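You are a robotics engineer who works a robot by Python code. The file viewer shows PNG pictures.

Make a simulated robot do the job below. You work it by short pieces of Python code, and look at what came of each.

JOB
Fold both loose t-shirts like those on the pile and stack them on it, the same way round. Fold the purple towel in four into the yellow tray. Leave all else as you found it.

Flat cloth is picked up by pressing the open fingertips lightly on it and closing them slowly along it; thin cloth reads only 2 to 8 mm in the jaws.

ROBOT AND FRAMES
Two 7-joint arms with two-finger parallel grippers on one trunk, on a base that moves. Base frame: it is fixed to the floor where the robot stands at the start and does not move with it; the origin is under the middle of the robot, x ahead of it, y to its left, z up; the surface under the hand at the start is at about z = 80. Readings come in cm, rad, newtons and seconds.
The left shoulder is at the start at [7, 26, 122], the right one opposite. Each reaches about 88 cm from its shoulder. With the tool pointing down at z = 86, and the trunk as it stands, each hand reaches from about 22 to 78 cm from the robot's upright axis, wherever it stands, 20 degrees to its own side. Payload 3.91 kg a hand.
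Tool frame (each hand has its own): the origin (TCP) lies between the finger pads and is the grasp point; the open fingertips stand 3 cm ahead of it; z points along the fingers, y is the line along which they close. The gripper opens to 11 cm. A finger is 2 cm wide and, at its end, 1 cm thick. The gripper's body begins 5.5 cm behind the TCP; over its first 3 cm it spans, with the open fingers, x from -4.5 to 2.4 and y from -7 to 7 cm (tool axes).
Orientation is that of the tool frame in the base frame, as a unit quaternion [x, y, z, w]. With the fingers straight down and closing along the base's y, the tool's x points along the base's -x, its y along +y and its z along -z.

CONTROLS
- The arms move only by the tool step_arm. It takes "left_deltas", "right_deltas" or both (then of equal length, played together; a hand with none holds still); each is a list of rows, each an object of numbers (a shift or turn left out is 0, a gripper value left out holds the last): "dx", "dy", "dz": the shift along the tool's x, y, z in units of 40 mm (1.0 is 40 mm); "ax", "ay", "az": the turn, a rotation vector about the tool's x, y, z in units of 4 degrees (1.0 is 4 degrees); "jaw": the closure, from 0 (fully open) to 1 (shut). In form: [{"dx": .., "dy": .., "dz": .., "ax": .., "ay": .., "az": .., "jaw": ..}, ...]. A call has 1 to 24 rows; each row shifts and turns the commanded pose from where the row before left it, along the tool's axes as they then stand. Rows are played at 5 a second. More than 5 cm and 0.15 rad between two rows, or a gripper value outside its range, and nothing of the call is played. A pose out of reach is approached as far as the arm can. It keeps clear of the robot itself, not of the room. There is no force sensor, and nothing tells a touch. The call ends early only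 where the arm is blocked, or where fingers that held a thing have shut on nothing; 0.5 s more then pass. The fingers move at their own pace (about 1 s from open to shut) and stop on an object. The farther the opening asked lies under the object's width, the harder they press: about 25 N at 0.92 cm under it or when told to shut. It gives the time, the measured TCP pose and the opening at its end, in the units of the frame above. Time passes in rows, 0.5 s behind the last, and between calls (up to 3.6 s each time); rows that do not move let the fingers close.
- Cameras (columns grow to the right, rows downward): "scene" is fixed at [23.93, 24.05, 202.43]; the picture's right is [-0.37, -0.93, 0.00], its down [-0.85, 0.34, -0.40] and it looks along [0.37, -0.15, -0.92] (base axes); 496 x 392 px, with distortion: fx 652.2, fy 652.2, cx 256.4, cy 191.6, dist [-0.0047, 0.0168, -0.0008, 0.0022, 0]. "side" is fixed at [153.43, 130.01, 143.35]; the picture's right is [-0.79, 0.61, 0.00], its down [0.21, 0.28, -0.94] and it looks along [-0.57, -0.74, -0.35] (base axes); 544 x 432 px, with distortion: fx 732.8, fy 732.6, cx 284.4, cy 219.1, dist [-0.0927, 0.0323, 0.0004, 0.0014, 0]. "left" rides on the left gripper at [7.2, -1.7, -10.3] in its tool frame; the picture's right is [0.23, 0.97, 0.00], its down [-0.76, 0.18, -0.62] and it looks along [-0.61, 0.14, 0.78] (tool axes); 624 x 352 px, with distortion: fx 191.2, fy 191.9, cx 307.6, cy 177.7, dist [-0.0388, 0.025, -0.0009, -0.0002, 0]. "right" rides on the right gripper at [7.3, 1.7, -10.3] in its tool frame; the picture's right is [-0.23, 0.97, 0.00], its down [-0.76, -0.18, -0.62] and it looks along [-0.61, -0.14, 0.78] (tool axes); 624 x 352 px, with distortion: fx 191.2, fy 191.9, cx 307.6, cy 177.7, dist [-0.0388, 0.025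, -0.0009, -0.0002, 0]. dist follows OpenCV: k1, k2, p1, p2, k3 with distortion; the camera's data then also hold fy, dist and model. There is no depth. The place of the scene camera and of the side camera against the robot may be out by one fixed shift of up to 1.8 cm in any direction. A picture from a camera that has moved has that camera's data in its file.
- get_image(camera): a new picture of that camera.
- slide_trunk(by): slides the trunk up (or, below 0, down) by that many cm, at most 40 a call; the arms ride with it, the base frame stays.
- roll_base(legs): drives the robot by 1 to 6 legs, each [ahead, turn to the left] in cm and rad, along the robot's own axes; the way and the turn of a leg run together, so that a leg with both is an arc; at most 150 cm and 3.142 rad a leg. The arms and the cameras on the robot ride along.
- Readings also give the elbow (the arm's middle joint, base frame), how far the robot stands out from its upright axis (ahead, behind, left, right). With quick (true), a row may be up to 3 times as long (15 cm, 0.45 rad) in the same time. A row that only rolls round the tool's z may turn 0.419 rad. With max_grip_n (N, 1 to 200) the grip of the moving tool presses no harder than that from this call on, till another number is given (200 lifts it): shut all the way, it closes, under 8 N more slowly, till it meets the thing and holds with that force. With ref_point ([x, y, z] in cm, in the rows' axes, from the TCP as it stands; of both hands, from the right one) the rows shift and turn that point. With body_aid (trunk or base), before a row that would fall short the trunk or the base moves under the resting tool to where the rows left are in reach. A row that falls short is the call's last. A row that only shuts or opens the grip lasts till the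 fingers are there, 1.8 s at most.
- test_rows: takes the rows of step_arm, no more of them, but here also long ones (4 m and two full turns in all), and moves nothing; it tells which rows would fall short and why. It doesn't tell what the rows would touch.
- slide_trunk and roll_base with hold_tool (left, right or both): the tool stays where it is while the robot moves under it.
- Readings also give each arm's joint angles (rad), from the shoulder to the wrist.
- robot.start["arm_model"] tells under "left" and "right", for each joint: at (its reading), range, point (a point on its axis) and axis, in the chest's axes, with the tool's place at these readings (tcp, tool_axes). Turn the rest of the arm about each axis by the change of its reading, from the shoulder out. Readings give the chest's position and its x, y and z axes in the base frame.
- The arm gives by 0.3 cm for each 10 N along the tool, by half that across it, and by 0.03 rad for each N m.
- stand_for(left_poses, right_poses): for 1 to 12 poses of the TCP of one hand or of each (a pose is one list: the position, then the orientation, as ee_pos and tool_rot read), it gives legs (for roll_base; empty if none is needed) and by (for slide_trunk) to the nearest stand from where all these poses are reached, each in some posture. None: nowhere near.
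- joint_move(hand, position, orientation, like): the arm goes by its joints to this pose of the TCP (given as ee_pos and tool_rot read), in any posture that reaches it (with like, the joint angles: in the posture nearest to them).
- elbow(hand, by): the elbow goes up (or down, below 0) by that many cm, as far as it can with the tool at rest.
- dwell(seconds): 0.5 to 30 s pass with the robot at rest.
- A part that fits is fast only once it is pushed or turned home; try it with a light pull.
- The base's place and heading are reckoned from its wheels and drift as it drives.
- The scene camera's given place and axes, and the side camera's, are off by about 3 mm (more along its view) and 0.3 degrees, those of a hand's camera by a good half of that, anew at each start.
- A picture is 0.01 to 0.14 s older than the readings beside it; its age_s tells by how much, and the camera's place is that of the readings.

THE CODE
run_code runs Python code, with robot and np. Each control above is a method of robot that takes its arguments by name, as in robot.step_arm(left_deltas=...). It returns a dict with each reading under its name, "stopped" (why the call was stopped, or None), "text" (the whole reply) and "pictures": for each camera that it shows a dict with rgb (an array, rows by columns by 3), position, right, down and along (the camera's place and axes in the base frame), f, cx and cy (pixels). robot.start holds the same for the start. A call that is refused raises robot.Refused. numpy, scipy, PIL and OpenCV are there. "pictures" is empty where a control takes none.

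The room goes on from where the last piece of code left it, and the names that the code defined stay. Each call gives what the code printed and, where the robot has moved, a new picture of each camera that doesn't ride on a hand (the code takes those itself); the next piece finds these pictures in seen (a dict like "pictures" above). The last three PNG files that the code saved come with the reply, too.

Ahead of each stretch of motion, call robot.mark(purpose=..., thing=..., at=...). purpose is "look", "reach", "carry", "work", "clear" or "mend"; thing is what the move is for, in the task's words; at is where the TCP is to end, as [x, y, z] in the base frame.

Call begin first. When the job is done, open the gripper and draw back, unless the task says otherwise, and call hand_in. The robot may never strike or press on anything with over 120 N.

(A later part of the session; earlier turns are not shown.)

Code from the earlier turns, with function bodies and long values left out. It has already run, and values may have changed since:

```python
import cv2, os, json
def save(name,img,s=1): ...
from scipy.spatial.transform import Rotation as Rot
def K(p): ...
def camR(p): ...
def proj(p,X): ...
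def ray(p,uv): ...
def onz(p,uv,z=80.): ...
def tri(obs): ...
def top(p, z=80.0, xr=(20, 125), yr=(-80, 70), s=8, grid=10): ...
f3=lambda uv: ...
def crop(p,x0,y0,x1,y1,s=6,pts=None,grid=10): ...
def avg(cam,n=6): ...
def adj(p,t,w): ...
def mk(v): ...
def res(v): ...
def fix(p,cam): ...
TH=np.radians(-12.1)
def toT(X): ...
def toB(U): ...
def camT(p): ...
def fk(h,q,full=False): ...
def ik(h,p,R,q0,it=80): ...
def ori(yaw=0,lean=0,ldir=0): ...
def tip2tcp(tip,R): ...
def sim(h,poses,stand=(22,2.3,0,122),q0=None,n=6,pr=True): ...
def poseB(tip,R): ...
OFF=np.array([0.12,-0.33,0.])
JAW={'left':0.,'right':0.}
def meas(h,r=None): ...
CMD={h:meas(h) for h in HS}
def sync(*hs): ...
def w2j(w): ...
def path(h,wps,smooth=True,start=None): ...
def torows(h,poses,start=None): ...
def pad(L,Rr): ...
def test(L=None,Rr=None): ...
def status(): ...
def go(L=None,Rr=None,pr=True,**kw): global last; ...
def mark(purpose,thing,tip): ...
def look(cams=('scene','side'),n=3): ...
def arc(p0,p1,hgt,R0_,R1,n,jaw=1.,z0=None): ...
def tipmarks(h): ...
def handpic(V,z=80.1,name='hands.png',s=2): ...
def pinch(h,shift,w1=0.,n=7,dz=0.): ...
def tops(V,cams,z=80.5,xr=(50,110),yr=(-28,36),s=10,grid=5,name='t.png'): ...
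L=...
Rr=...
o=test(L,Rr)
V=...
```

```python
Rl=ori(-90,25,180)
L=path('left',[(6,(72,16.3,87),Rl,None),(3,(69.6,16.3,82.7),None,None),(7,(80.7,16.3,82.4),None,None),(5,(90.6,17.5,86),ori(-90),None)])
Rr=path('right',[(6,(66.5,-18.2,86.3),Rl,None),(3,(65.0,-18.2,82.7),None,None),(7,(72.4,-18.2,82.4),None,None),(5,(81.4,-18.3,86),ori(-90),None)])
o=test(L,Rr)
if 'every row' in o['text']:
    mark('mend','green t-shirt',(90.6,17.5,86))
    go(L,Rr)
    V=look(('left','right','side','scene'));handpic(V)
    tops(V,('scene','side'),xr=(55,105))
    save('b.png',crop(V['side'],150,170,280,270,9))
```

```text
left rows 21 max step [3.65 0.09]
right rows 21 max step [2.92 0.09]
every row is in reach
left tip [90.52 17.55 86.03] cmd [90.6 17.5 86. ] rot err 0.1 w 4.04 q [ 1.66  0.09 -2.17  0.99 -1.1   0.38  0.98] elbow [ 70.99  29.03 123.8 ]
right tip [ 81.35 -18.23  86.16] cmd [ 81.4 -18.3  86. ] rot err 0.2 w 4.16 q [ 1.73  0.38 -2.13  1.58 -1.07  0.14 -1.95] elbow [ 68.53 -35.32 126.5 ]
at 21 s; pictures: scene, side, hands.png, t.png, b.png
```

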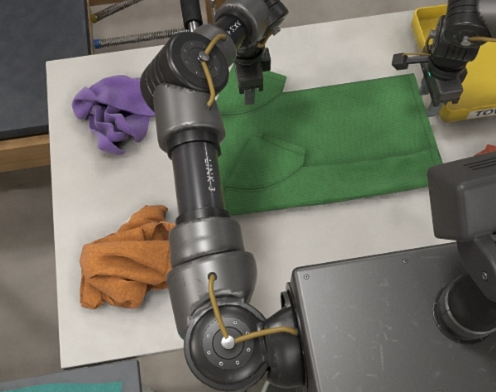

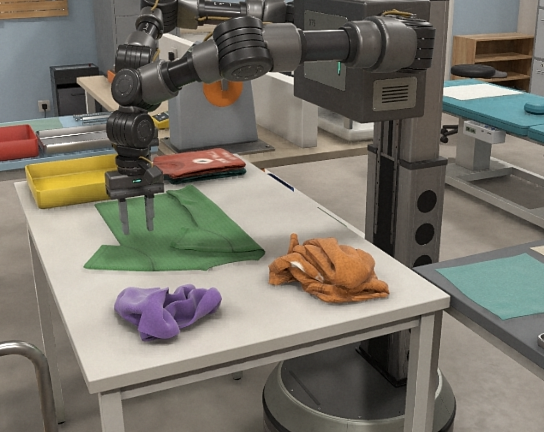

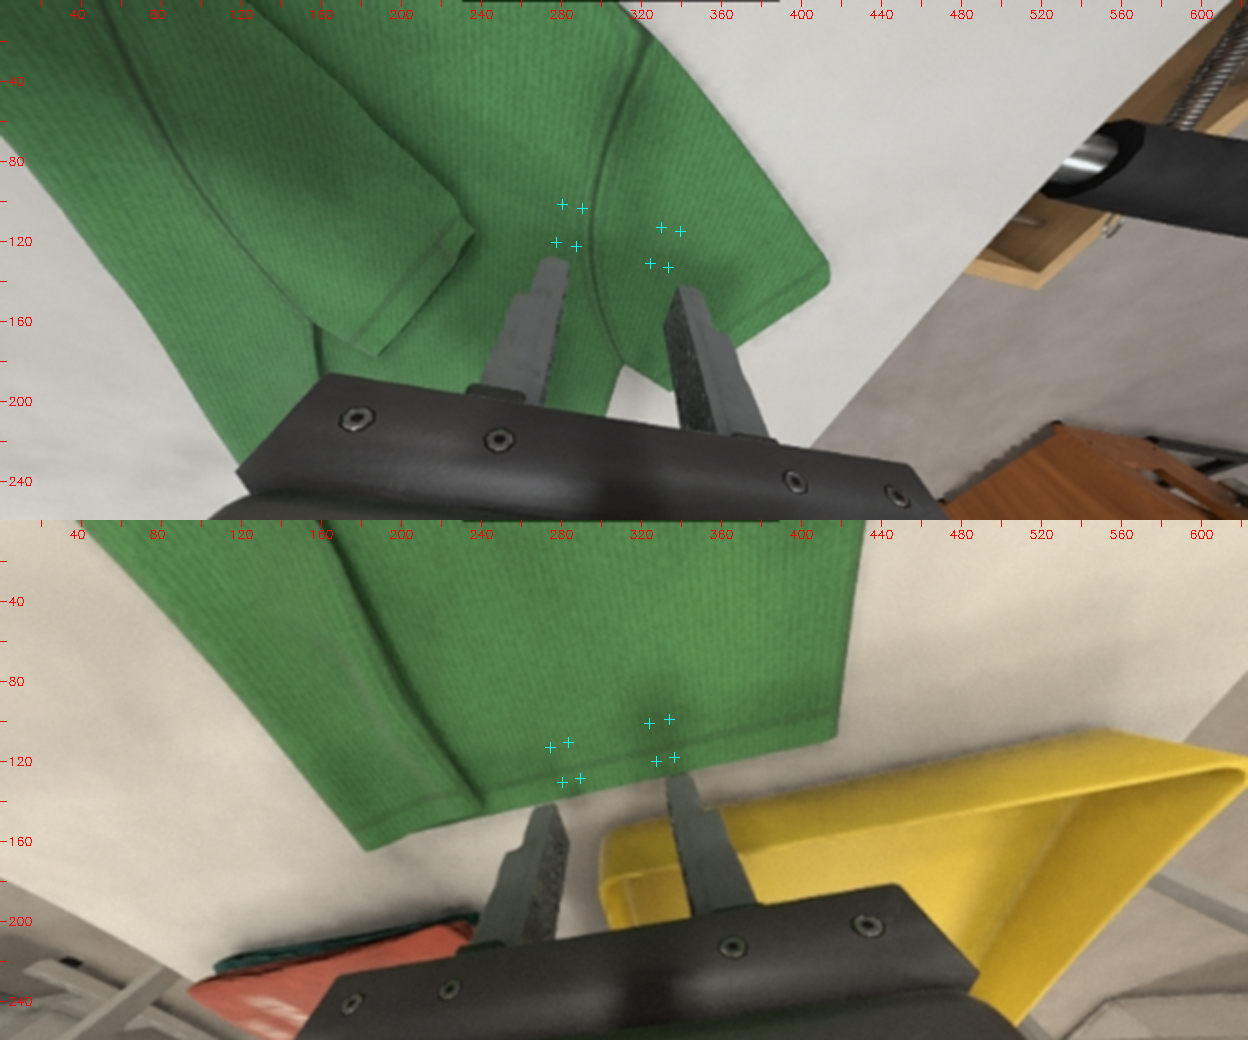

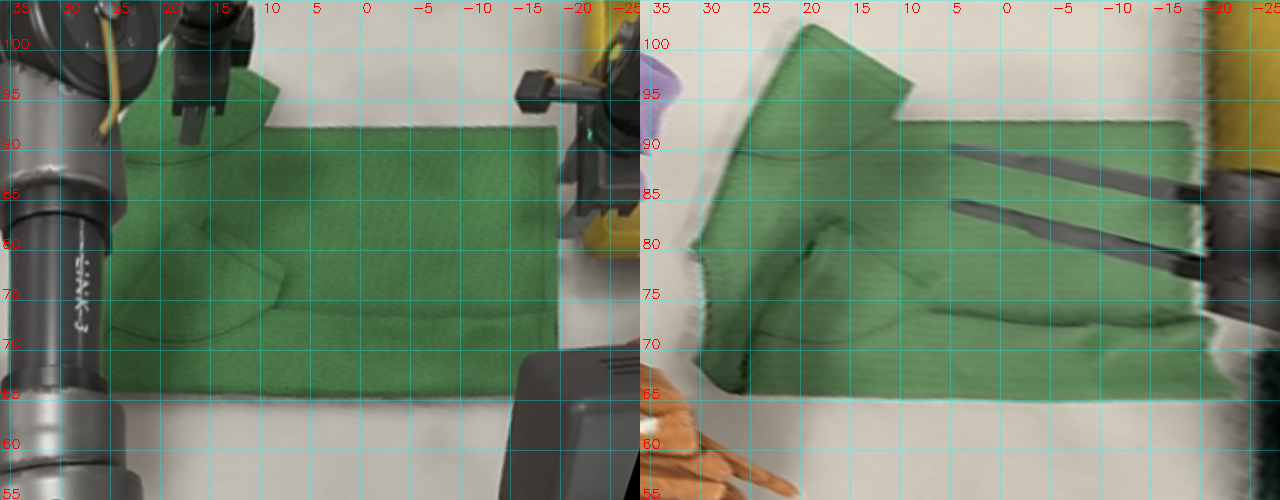

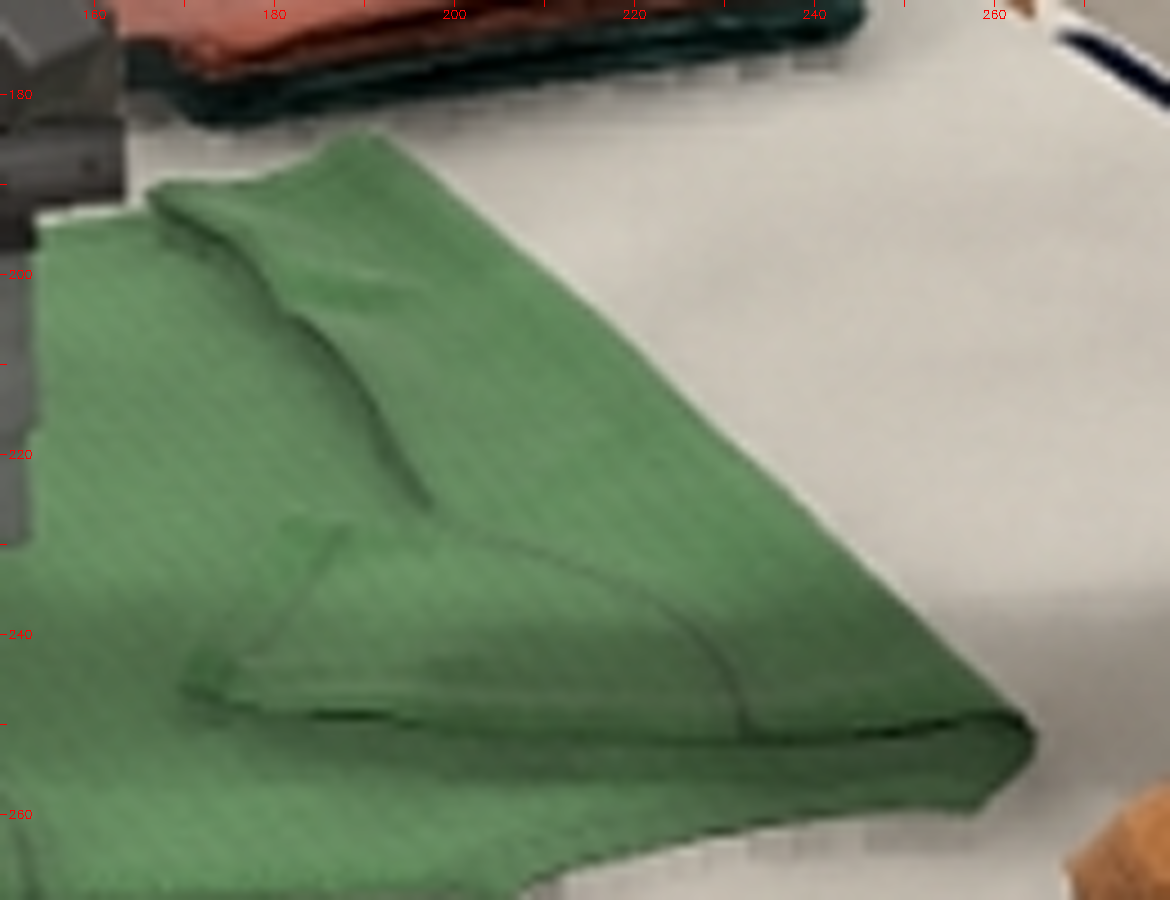

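```python
mark('reach','green t-shirt',(98.1,17.5,86))
last=robot.roll_base(legs=[[7.5,0.0]]);sync();status();print(last['robot x, y, heading'],last['chest position'])
V=look(('left','right'))
a=top(V['left'],80.2,xr=(80,108),yr=(2,30),s=25,grid=2);b=top(V['right'],80.2,xr=(74,102),yr=(-28,-4),s=25,grid=2)
save('t.png',np.hstack([a,b]))
```

```text
left tip [98.   17.39 86.01] cmd [98.   17.39 86.01] rot err 0.0 w 4.04 q [ 1.66  0.09 -2.17  0.99 -1.1   0.39  0.98] elbow [ 78.51  28.8  123.8 ]
right tip [ 88.77 -18.37  86.11] cmd [ 88.77 -18.37  86.11] rot err 0.0 w 4.16 q [ 1.73  0.38 -2.13  1.58 -1.07  0.14 -1.95] elbow [ 76.   -35.35 126.5 ]
[33.3, -4.52, -0.216] [33.09, -4.59, 122.33]
at 23 s; pictures: scene, side, t.png
```

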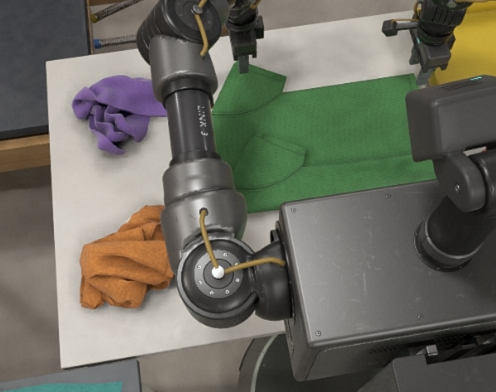

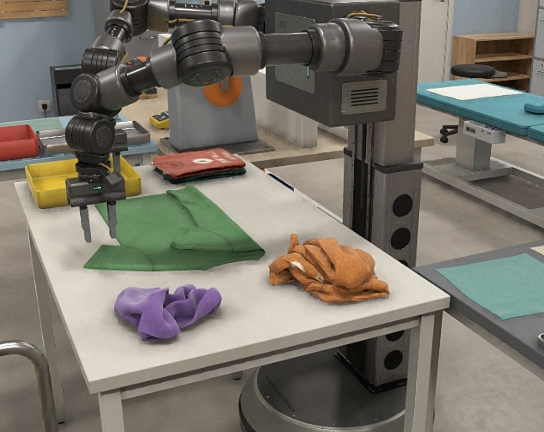

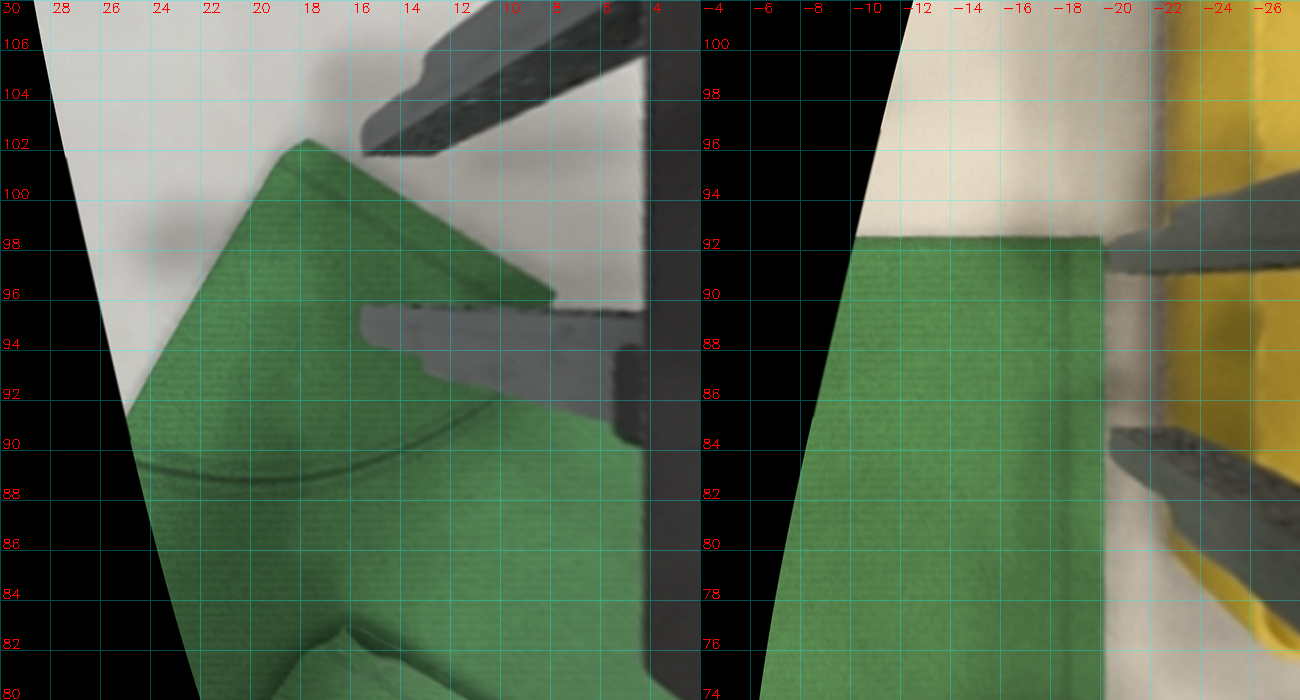

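```python
def pinch(h,shift,w1=0.,n=7,start=None):
    p,R,j0=start or (*CMD[h],JAW[h]);out=[]
    for i in range(1,n+2):
        s=min(1,i/n);sm=min(1,i/(n-0.5))
        out.append((p+np.array([shift[0],shift[1],0])*sm,R,j0+(w2j(w1)-j0)*s))
    return out
L=path('left',[(5,(98.6,17.2,79.98),ori(-90),4.2),(1,None,None,None)]);L+=pinch('left',(-2.0,0),start=L[-1])
Rr=path('right',[(5,(89.45,-18.3,79.98),ori(-90),4.2),(1,None,None,None)]);Rr+=pinch('right',(-2.0,0),start=Rr[-1])
AL=arc(L[-1][0],(73.6,17.1,82.1),10,ori(-90),ori(-90,18,0),15)
AR=arc(Rr[-1][0],(81.8,-18.3,81.5),2.4,ori(-90),ori(-90,18,0),15)
SL=path('left',[(3,(72.2,16.8,82.2),ori(-90),3.0),(6,(64,16.5,82.6),None,None)],start=AL[-1])
o=test(L+AL+SL,Rr+AR)
if 'every row' in o['text']:
    mark('reach','green t-shirt',(96.6,17.2,80))
    go(L,Rr)
    V=look(('left','right'));handpic(V)
```

```text
left rows 38 max step [2.97 0.1 ]
right rows 38 max step [1.61 0.03]
every row is in reach
left tip [96.66 17.11 80.25] cmd [96.6  17.2  79.98] rot err 0.1 w 0.36 q [ 1.55  0.08 -2.17  0.97 -1.05  0.3   0.98] elbow [ 78.33  28.66 119.8 ]
right tip [ 87.52 -18.29  80.26] cmd [ 87.45 -18.3   79.98] rot err 0.4 w 0.4 q [ 1.62  0.36 -2.16  1.55 -1.    0.05 -1.96] elbow [ 76.33 -34.98 122.3 ]
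at 26 s; pictures: scene, side, hands.png
```

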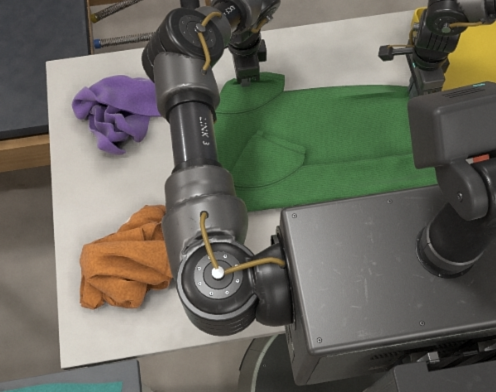

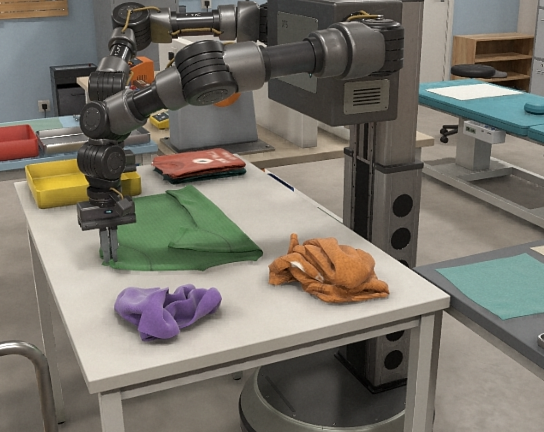

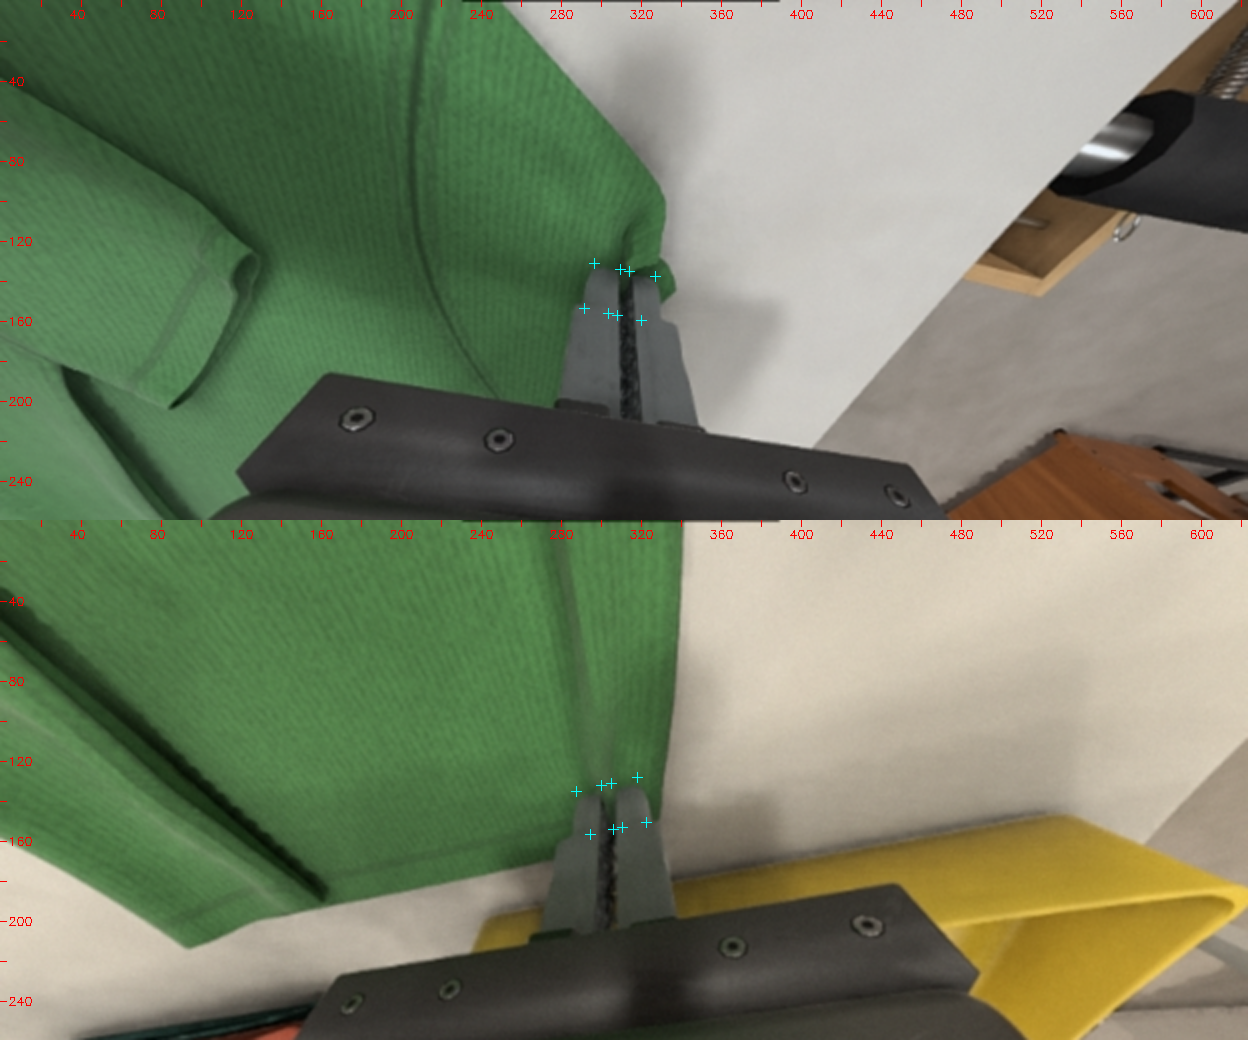

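```python
AL=arc(CMD['left'][0],(74.3,17.1,82.1),9.6,ori(-90),ori(-90,18,0),15)
AR=arc(CMD['right'][0],(82.6,-18.3,81.5),2.2,ori(-90),ori(-90,18,0),15)
mark('work','green t-shirt',(74.3,17.1,82.1))
go(AL,AR)
V=look(('left','right','side','scene'));handpic(V)
tops(V,('scene','side','left','right'),z=80.8,xr=(55,100))
```

```text
left tip [74.18 17.03 82.13] cmd [74.3 17.1 82.1] rot err 0.1 w 0.36 q [ 1.58  0.21 -2.14  2.26 -1.26 -0.63  2.05] elbow [ 78.11  33.51 121.  ]
right tip [ 82.51 -18.29  81.5 ] cmd [ 82.6 -18.3  81.5] rot err 0.4 w 0.4 q [ 1.62  0.47 -2.17  2.02 -0.99 -0.51 -1.68] elbow [ 74.97 -38.64 122.6 ]
at 29 s; pictures: scene, side, hands.png, t.png
```

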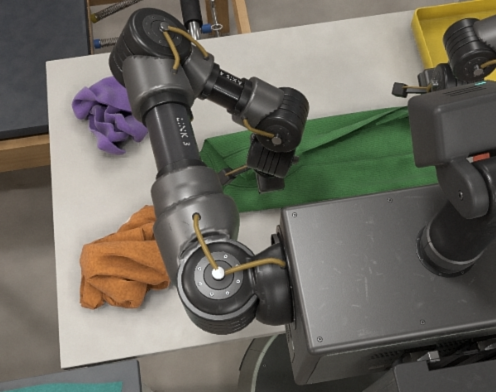

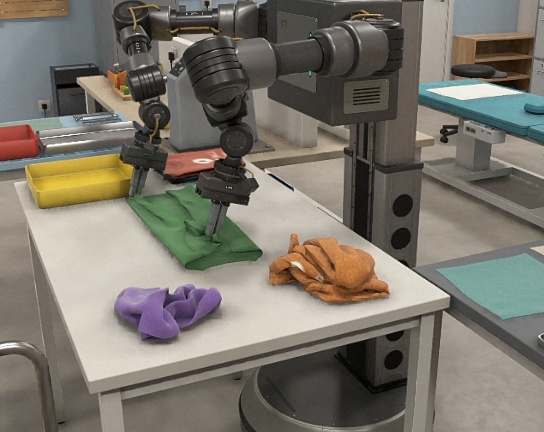

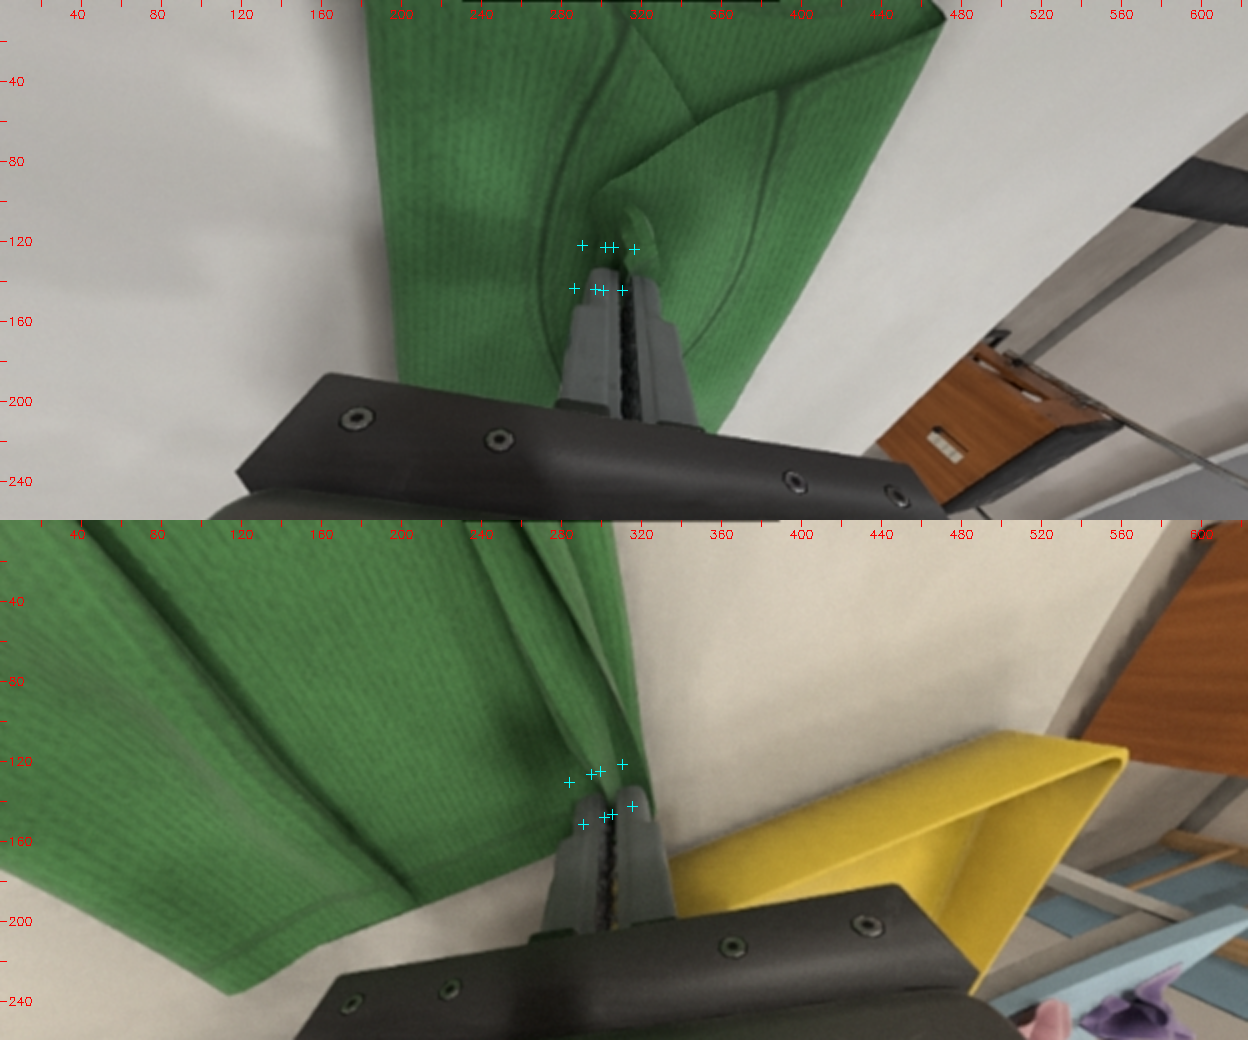

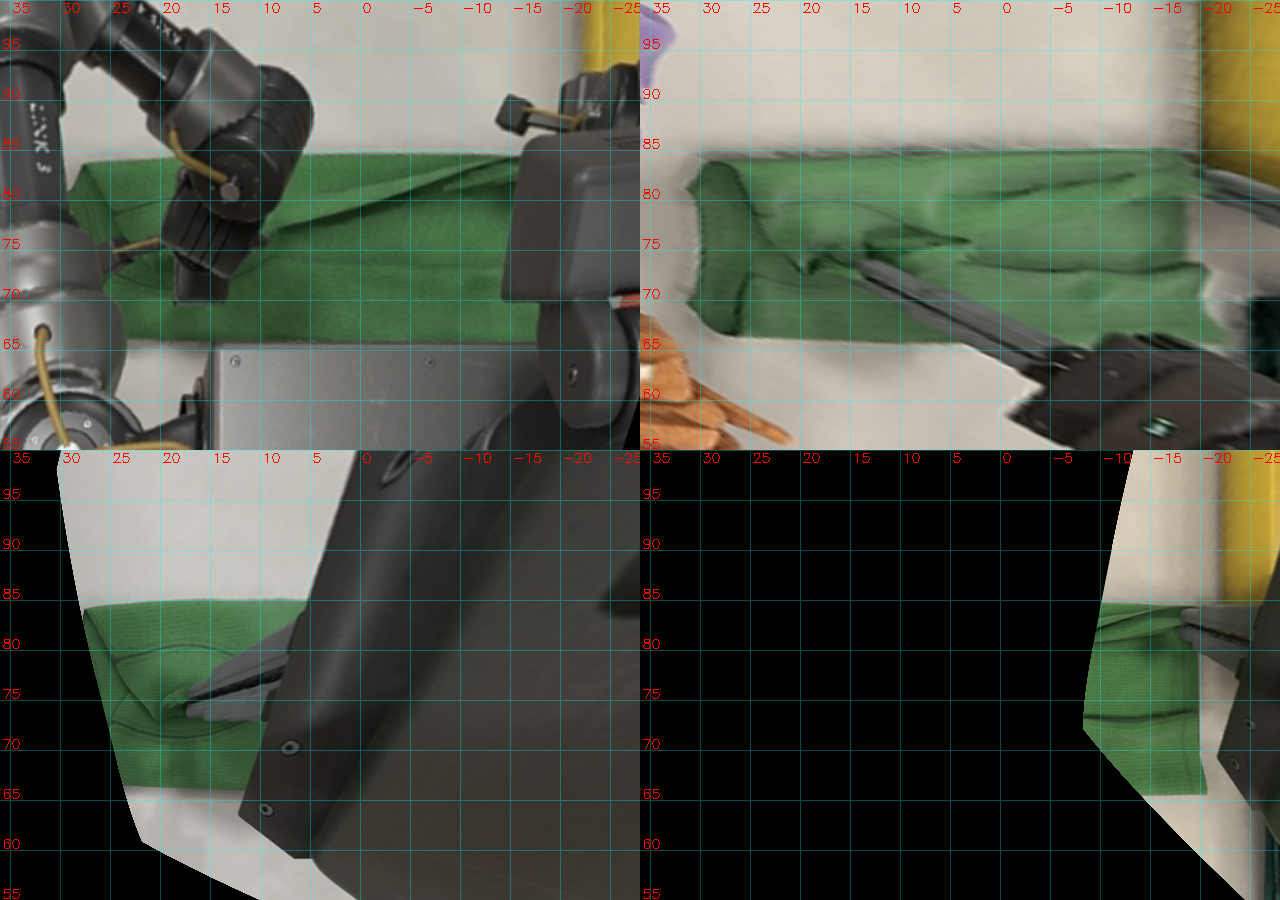

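```python
def stand_now():
    c=toT(last['chest position'])-OFF;ax=np.array(last['chest axes'][0])
    return (c[0],c[1],np.degrees(np.arctan2(ax[1],ax[0])-TH),c[2])
def qnow(h): return np.array(last[h+'_joint angles'])
def best(h,tip,R,stand,q0=None,seeds=4):
    Rb=Rot.from_euler('z',stand[2],degrees=True).as_matrix();o=np.array([stand[0],stand[1],stand[3]])
    p=Rb.T@(tip2tcp(tip,R)-o);R1=Rb.T@R;out=[]
    for j7 in np.linspace(-2.4,2.4,seeds):
        q,ep,er,el=ik(h,p,R1,[1.65,0.25,-2.2,1.7,-1.0,0,j7],it=60);out.append((ep+10*er,q,Rb@el+o))
    return min(out,key=lambda x:x[0])
print(stand_now())
for u0 in (33,27):
  for hd in (-25,-15,0,15,25):
    s=(u0,2.3,hd,122)
    print(s,' '.join('%s %.1f'%(n,best(h,t,R,s)[0]) for n,h,t,R in [('Lhem','left',(82.5,-16.8,80.5),ori(-180)),('Lend','left',(82.5,24,82),ori(-180)),('Rhem','right',(68,-16.8,80.5),ori(0)),('Rend','right',(68,24,82),ori(0)),('Rsw','right',(68,30,82.5),ori(0,20,90)),
      ('Lpile','left',(49,-28,85),ori(-90)),('Rpile','right',(49,-42,85),ori(90)),('Lpile2','left',(71,-28,108),ori(-90))]))
```

```text
(np.float64(33.17534465770661), np.float64(2.7838386508749706), np.float64(-0.4797671074033144), np.float64(122.48))
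(33, 2.3, -25, 122) Lhem 0.0 Lend 0.0 Rhem 0.0 Rend 15.6 Rsw 17.2 Lpile 5.6 Rpile 0.0 Lpile2 0.0
(33, 2.3, -15, 122) Lhem 0.0 Lend 0.0 Rhem 0.8 Rend 11.3 Rsw 11.7 Lpile 9.0 Rpile 1.3 Lpile2 3.4
(33, 2.3, 0, 122) Lhem 5.0 Lend 0.0 Rhem 0.0 Rend 5.1 Rsw 2.3 Lpile 13.6 Rpile 3.0 Lpile2 11.2
(33, 2.3, 15, 122) Lhem 12.3 Lend 0.0 Rhem 0.0 Rend 0.0 Rsw 0.0 Lpile 12.9 Rpile 2.5 Lpile2 18.3
(33, 2.3, 25, 122) Lhem 24.7 Lend 0.0 Rhem 2.7 Rend 0.0 Rsw 0.0 Lpile 13.8 Rpile 0.7 Lpile2 24.5
(27, 2.3, -25, 122) Lhem 0.0 Lend 0.0 Rhem 0.0 Rend 18.1 Rsw 18.5 Lpile 3.1 Rpile 0.0 Lpile2 0.0
(27, 2.3, -15, 122) Lhem 0.0 Lend 0.0 Rhem 0.0 Rend 12.5 Rsw 12.8 Lpile 6.9 Rpile 0.0 Lpile2 3.5
(27, 2.3, 0, 122) Lhem 6.7 Lend 0.0 Rhem 1.0 Rend 4.7 Rsw 3.6 Lpile 12.6 Rpile 1.5 Lpile2 11.3
(27, 2.3, 15, 122) Lhem 17.9 Lend 0.0 Rhem 0.1 Rend 0.0 Rsw 0.0 Lpile 17.7 Rpile 1.4 Lpile2 20.9
(27, 2.3, 25, 122) Lhem 27.0 Lend 0.0 Rhem 0.0 Rend 0.0 Rsw 0.0 Lpile 15.4 Rpile 0.4 Lpile2 27.0
at 29 s; pictures: none, as the robot has not moved
```

```python
L=path('left',[(3,(73.0,16.8,82.2),ori(-90),3.0),(6,(65.5,16.5,82.5),None,None),(4,(66,13,88),ori(-105),4.4)])
Rr=path('right',[(3,(81.4,-18.3,81.4),ori(-90),3.0),(6,(75,-18.3,81.4),None,None),(4,(73,-13,88),ori(-105),4.4)])
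o=test(L,Rr)
if 'every row' in o['text']:
    mark('work','green t-shirt',(66,13,88))
    go(L,Rr)
    V=look(('left','right','side','scene'));handpic(V)
    tops(V,('scene','side','left','right'),z=80.8,xr=(55,100))
for s in [(33,2.8,-11,122),(30,3,-12,122),(30,3,-15,122)]:
    print(s,' '.join('%s %.1f'%(n,best(h,t,R,s)[0]) for n,h,t,R in [('Lhem','left',(82.6,-16.9,80.5),ori(-180,5,180)),('Lup','left',(82.6,-16.9,100),ori(-180,5,180)),('Lup2','left',(82.6,-21,100),ori(-180,5,180)),
    ('R9','right',(68,9,82),ori(-180,12,0)),('R13','right',(68,13,82),ori(-180,12,0)),('R19','right',(68,19,82.5),ori(-180,20,60))]))
```

```text
left rows 13 max step [2.16 0.1 ]
right rows 13 max step [2.89 0.1 ]
every row is in reach
left tip [65.98 12.93 88.04] cmd [66. 13. 88.] rot err 0.2 w 4.36 q [ 1.71  0.14 -1.97  2.38 -1.2  -0.17  1.92] elbow [ 78.15  30.46 126.5 ]
right tip [ 72.96 -13.03  88.05] cmd [ 73. -13.  88.] rot err 0.2 w 4.38 q [ 1.77  0.34 -2.06  2.21 -1.12 -0.09 -1.09] elbow [ 76.04 -34.12 128.1 ]
(33, 2.8, -11, 122) Lhem 0.5 Lup 0.0 Lup2 2.1 R9 1.2 R13 2.9 R19 0.6
(30, 3, -12, 122) Lhem 1.0 Lup 0.1 Lup2 2.6 R9 0.8 R13 2.7 R19 0.7
(30, 3, -15, 122) Lhem 0.0 Lup 0.0 Lup2 1.0 R9 1.6 R13 3.5 R19 1.8
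at 33 s; pictures: scene, side, hands.png, t.png
```

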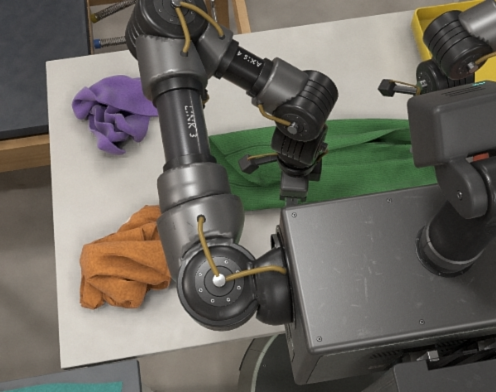

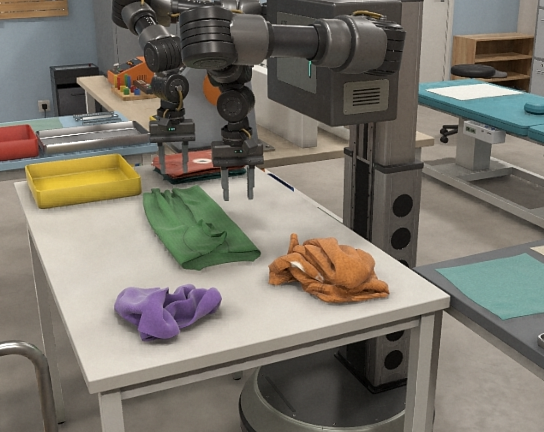

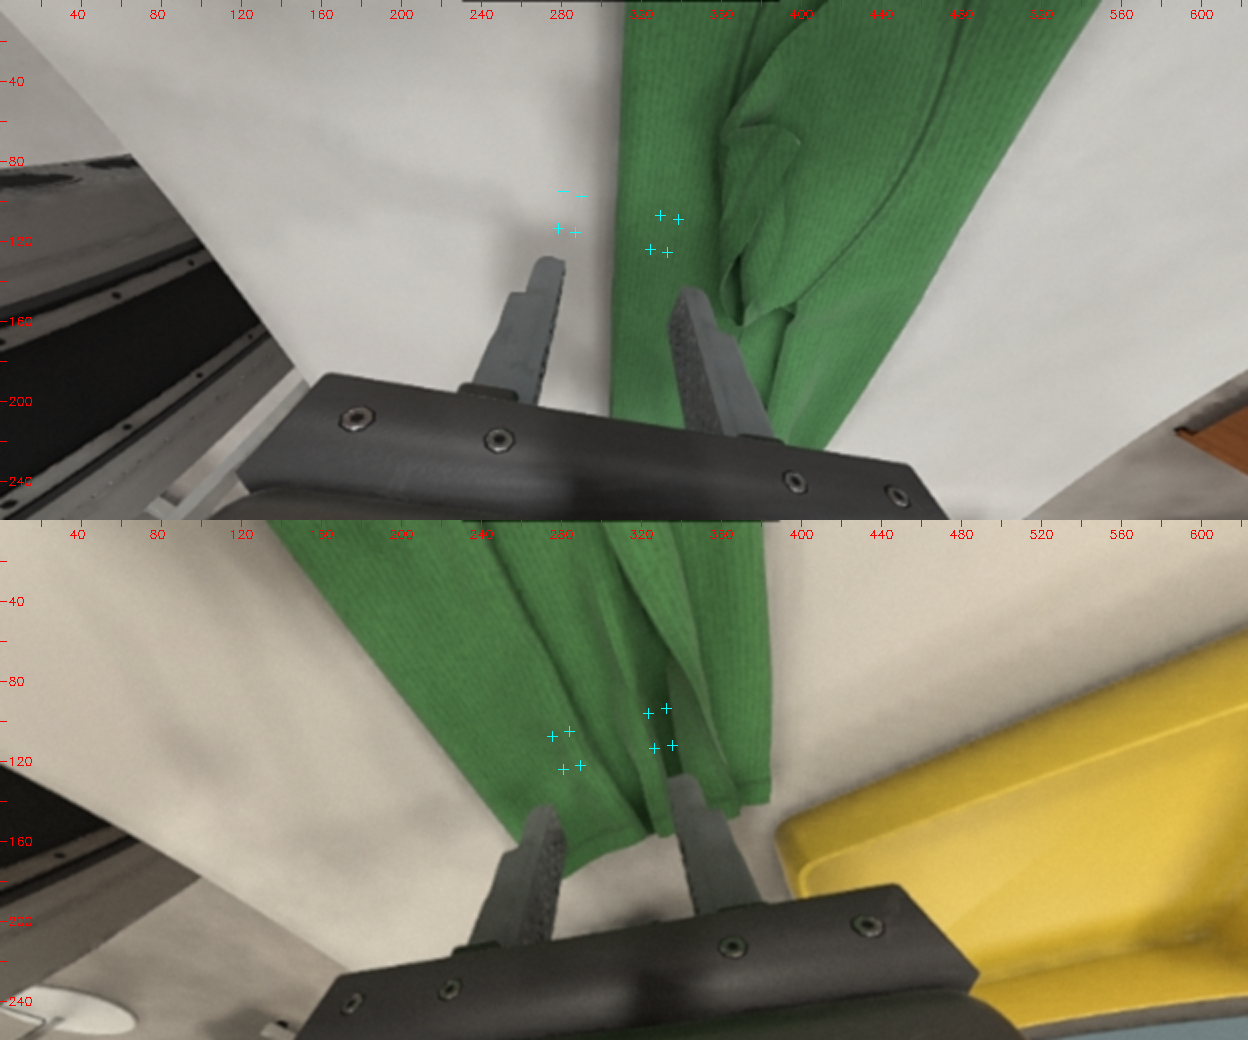

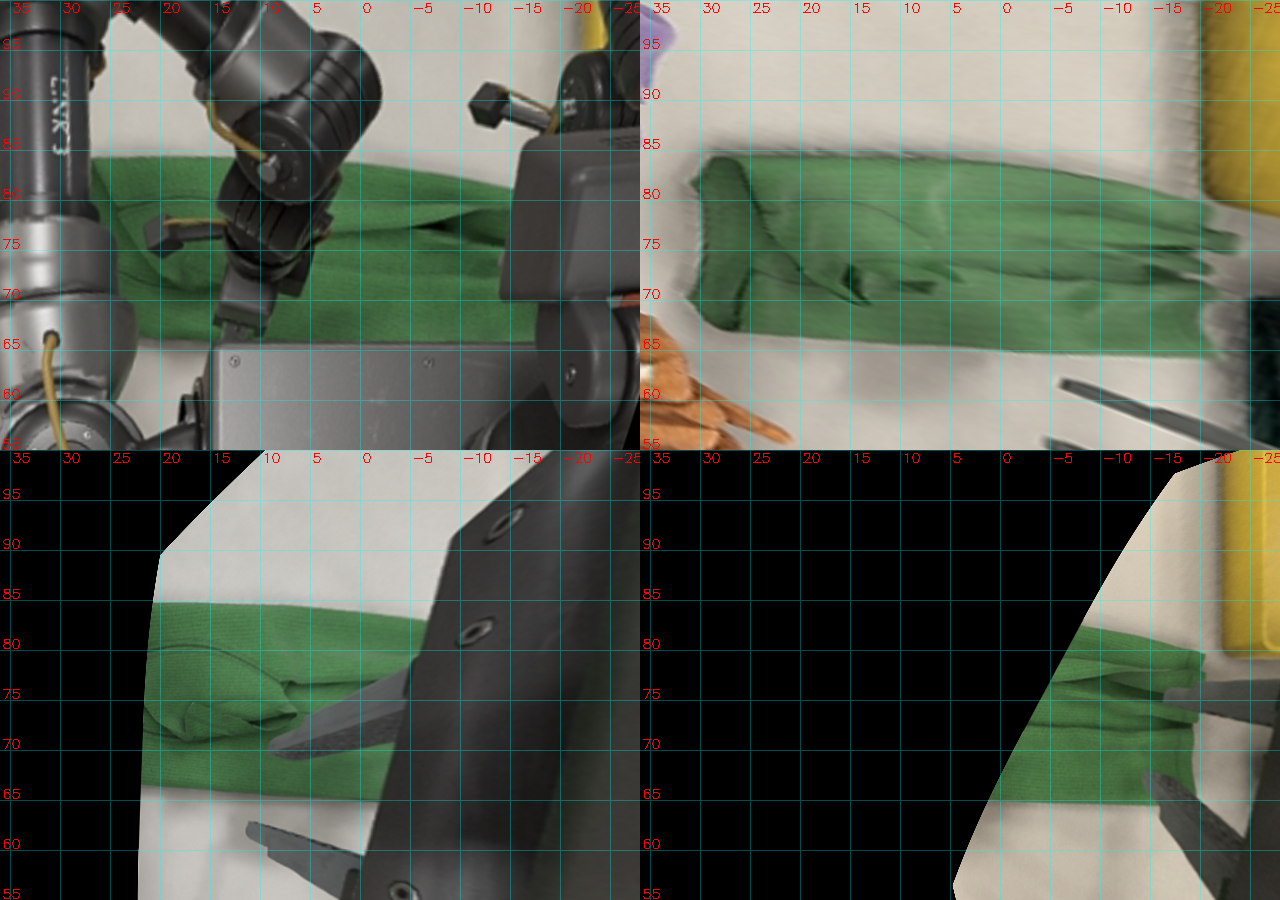

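```python
V=look(('left','right','side'),n=6)
def enh(im,g=1.8):
    f=im.astype(float);m=cv2.GaussianBlur(f,(0,0),25);return np.clip(m*1.15+(f-m)*g,0,255).astype(np.uint8)
save('a.png',enh(crop(V['left'],290,0,530,220,4)))
save('b.png',enh(crop(V['side'],130,170,280,280,8)))
save('c.png',enh(crop(V['right'],180,0,420,200,5)))
```

```text
at 33 s; pictures: a.png, b.png, c.png
```

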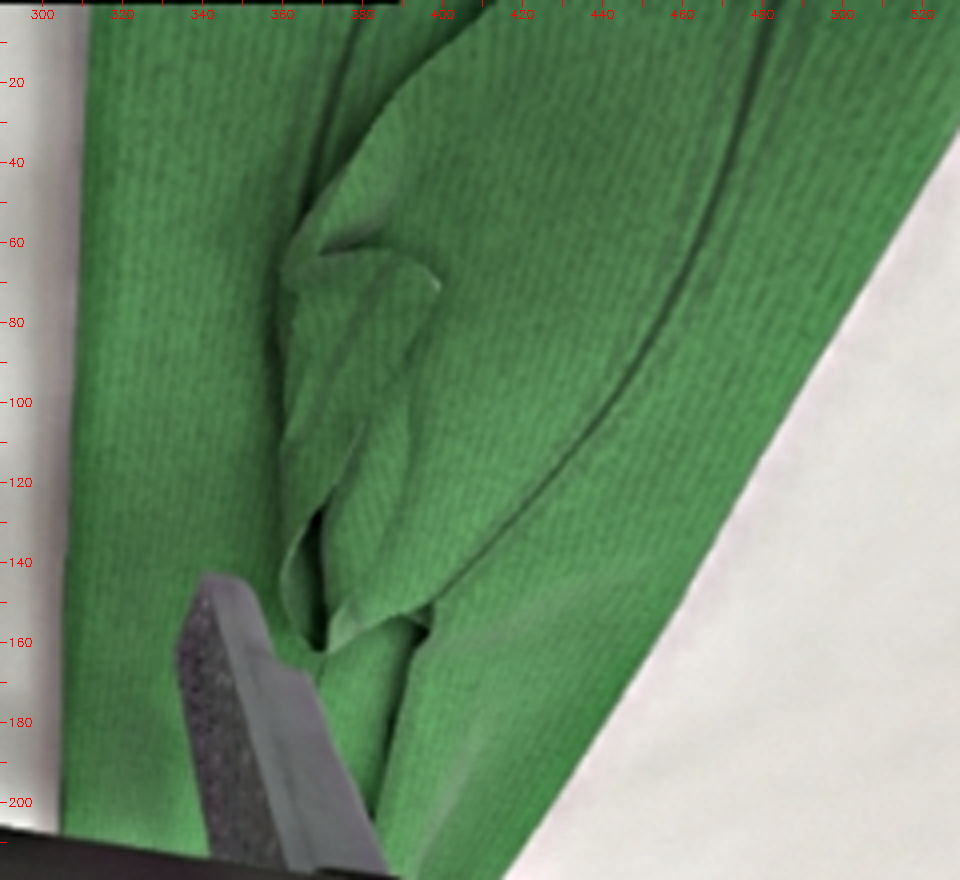

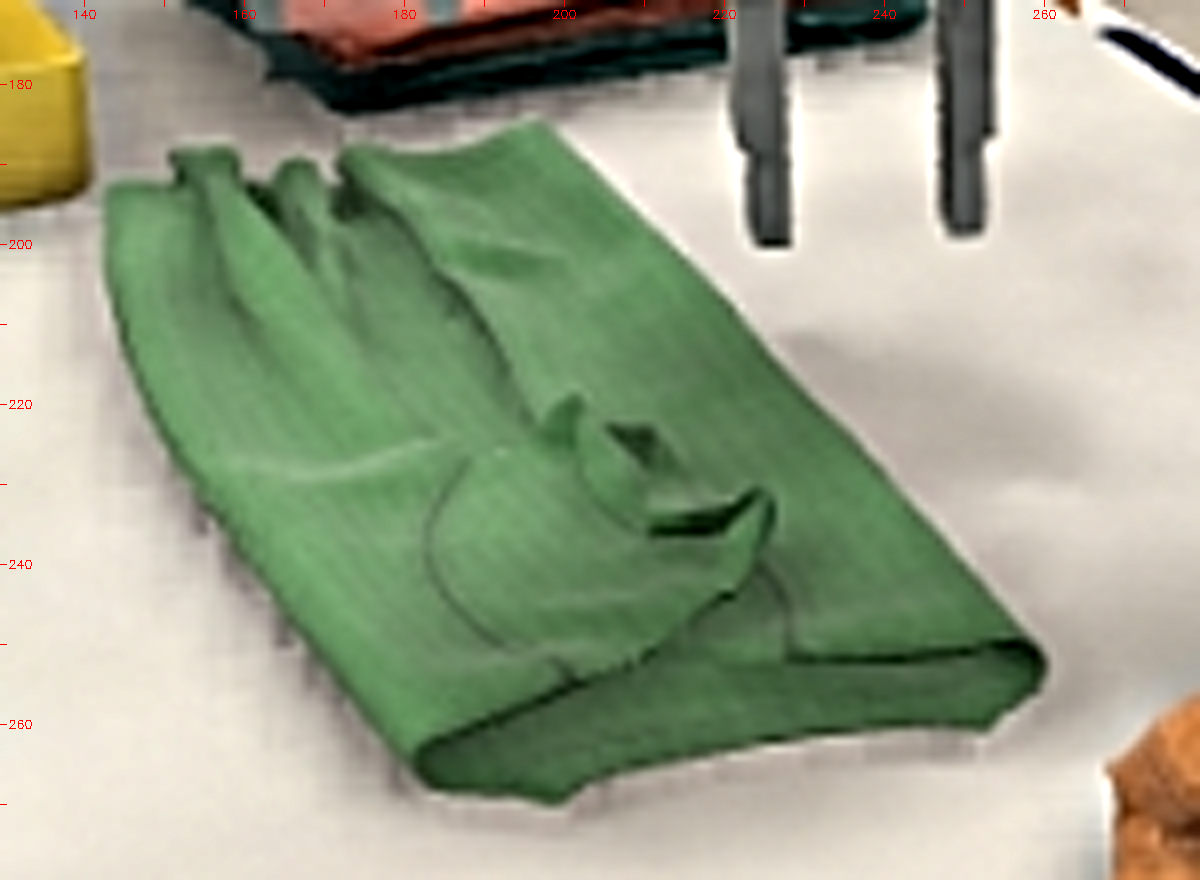

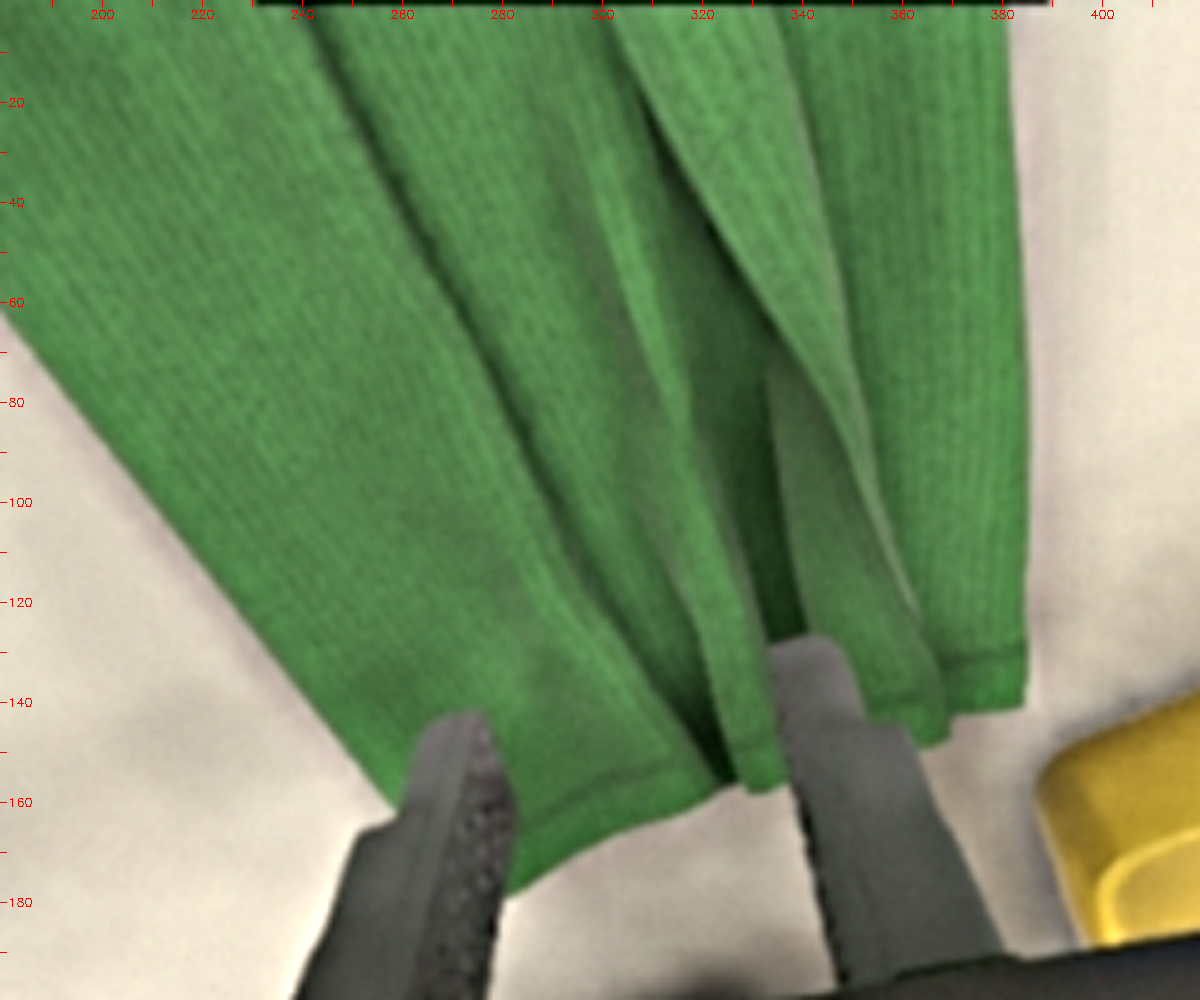

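```python
Rl=ori(-90,25,0)
L=path('left',[(5,(78,15,86.3),Rl,None),(3,(78.9,15,83.2),None,None),(7,(69.2,15,83.1),None,None),(8,(79,7,89),ori(-140),None)])
Rr=path('right',[(15,None,None,None),(8,(70,-9,89),ori(-160),None)])
o=test(L,Rr)
if 'every row' in o['text']:
    mark('mend','green t-shirt',(79,7,89))
    go(L,Rr)
    V=look(('left','right','side','scene'));handpic(V)
    save('b.png',enh(crop(V['side'],130,170,280,280,8)))
```

```text
left rows 23 max step [2.9  0.12]
right rows 23 max step [0.89 0.12]
every row is in reach
left tip [78.89  6.93 89.05] cmd [79.  7. 89.] rot err 0.1 w 4.36 q [ 1.81  0.05 -2.06  1.84 -1.05  0.12  0.89] elbow [ 77.68  27.39 129.9 ]
right tip [69.95 -9.01 88.97] cmd [70. -9. 89.] rot err 0.3 w 4.38 q [ 1.76  0.22 -1.99  2.27 -1.16 -0.09  0.07] elbow [ 77.05 -29.3  128.3 ]
at 38 s; pictures: scene, side, hands.png, b.png
```

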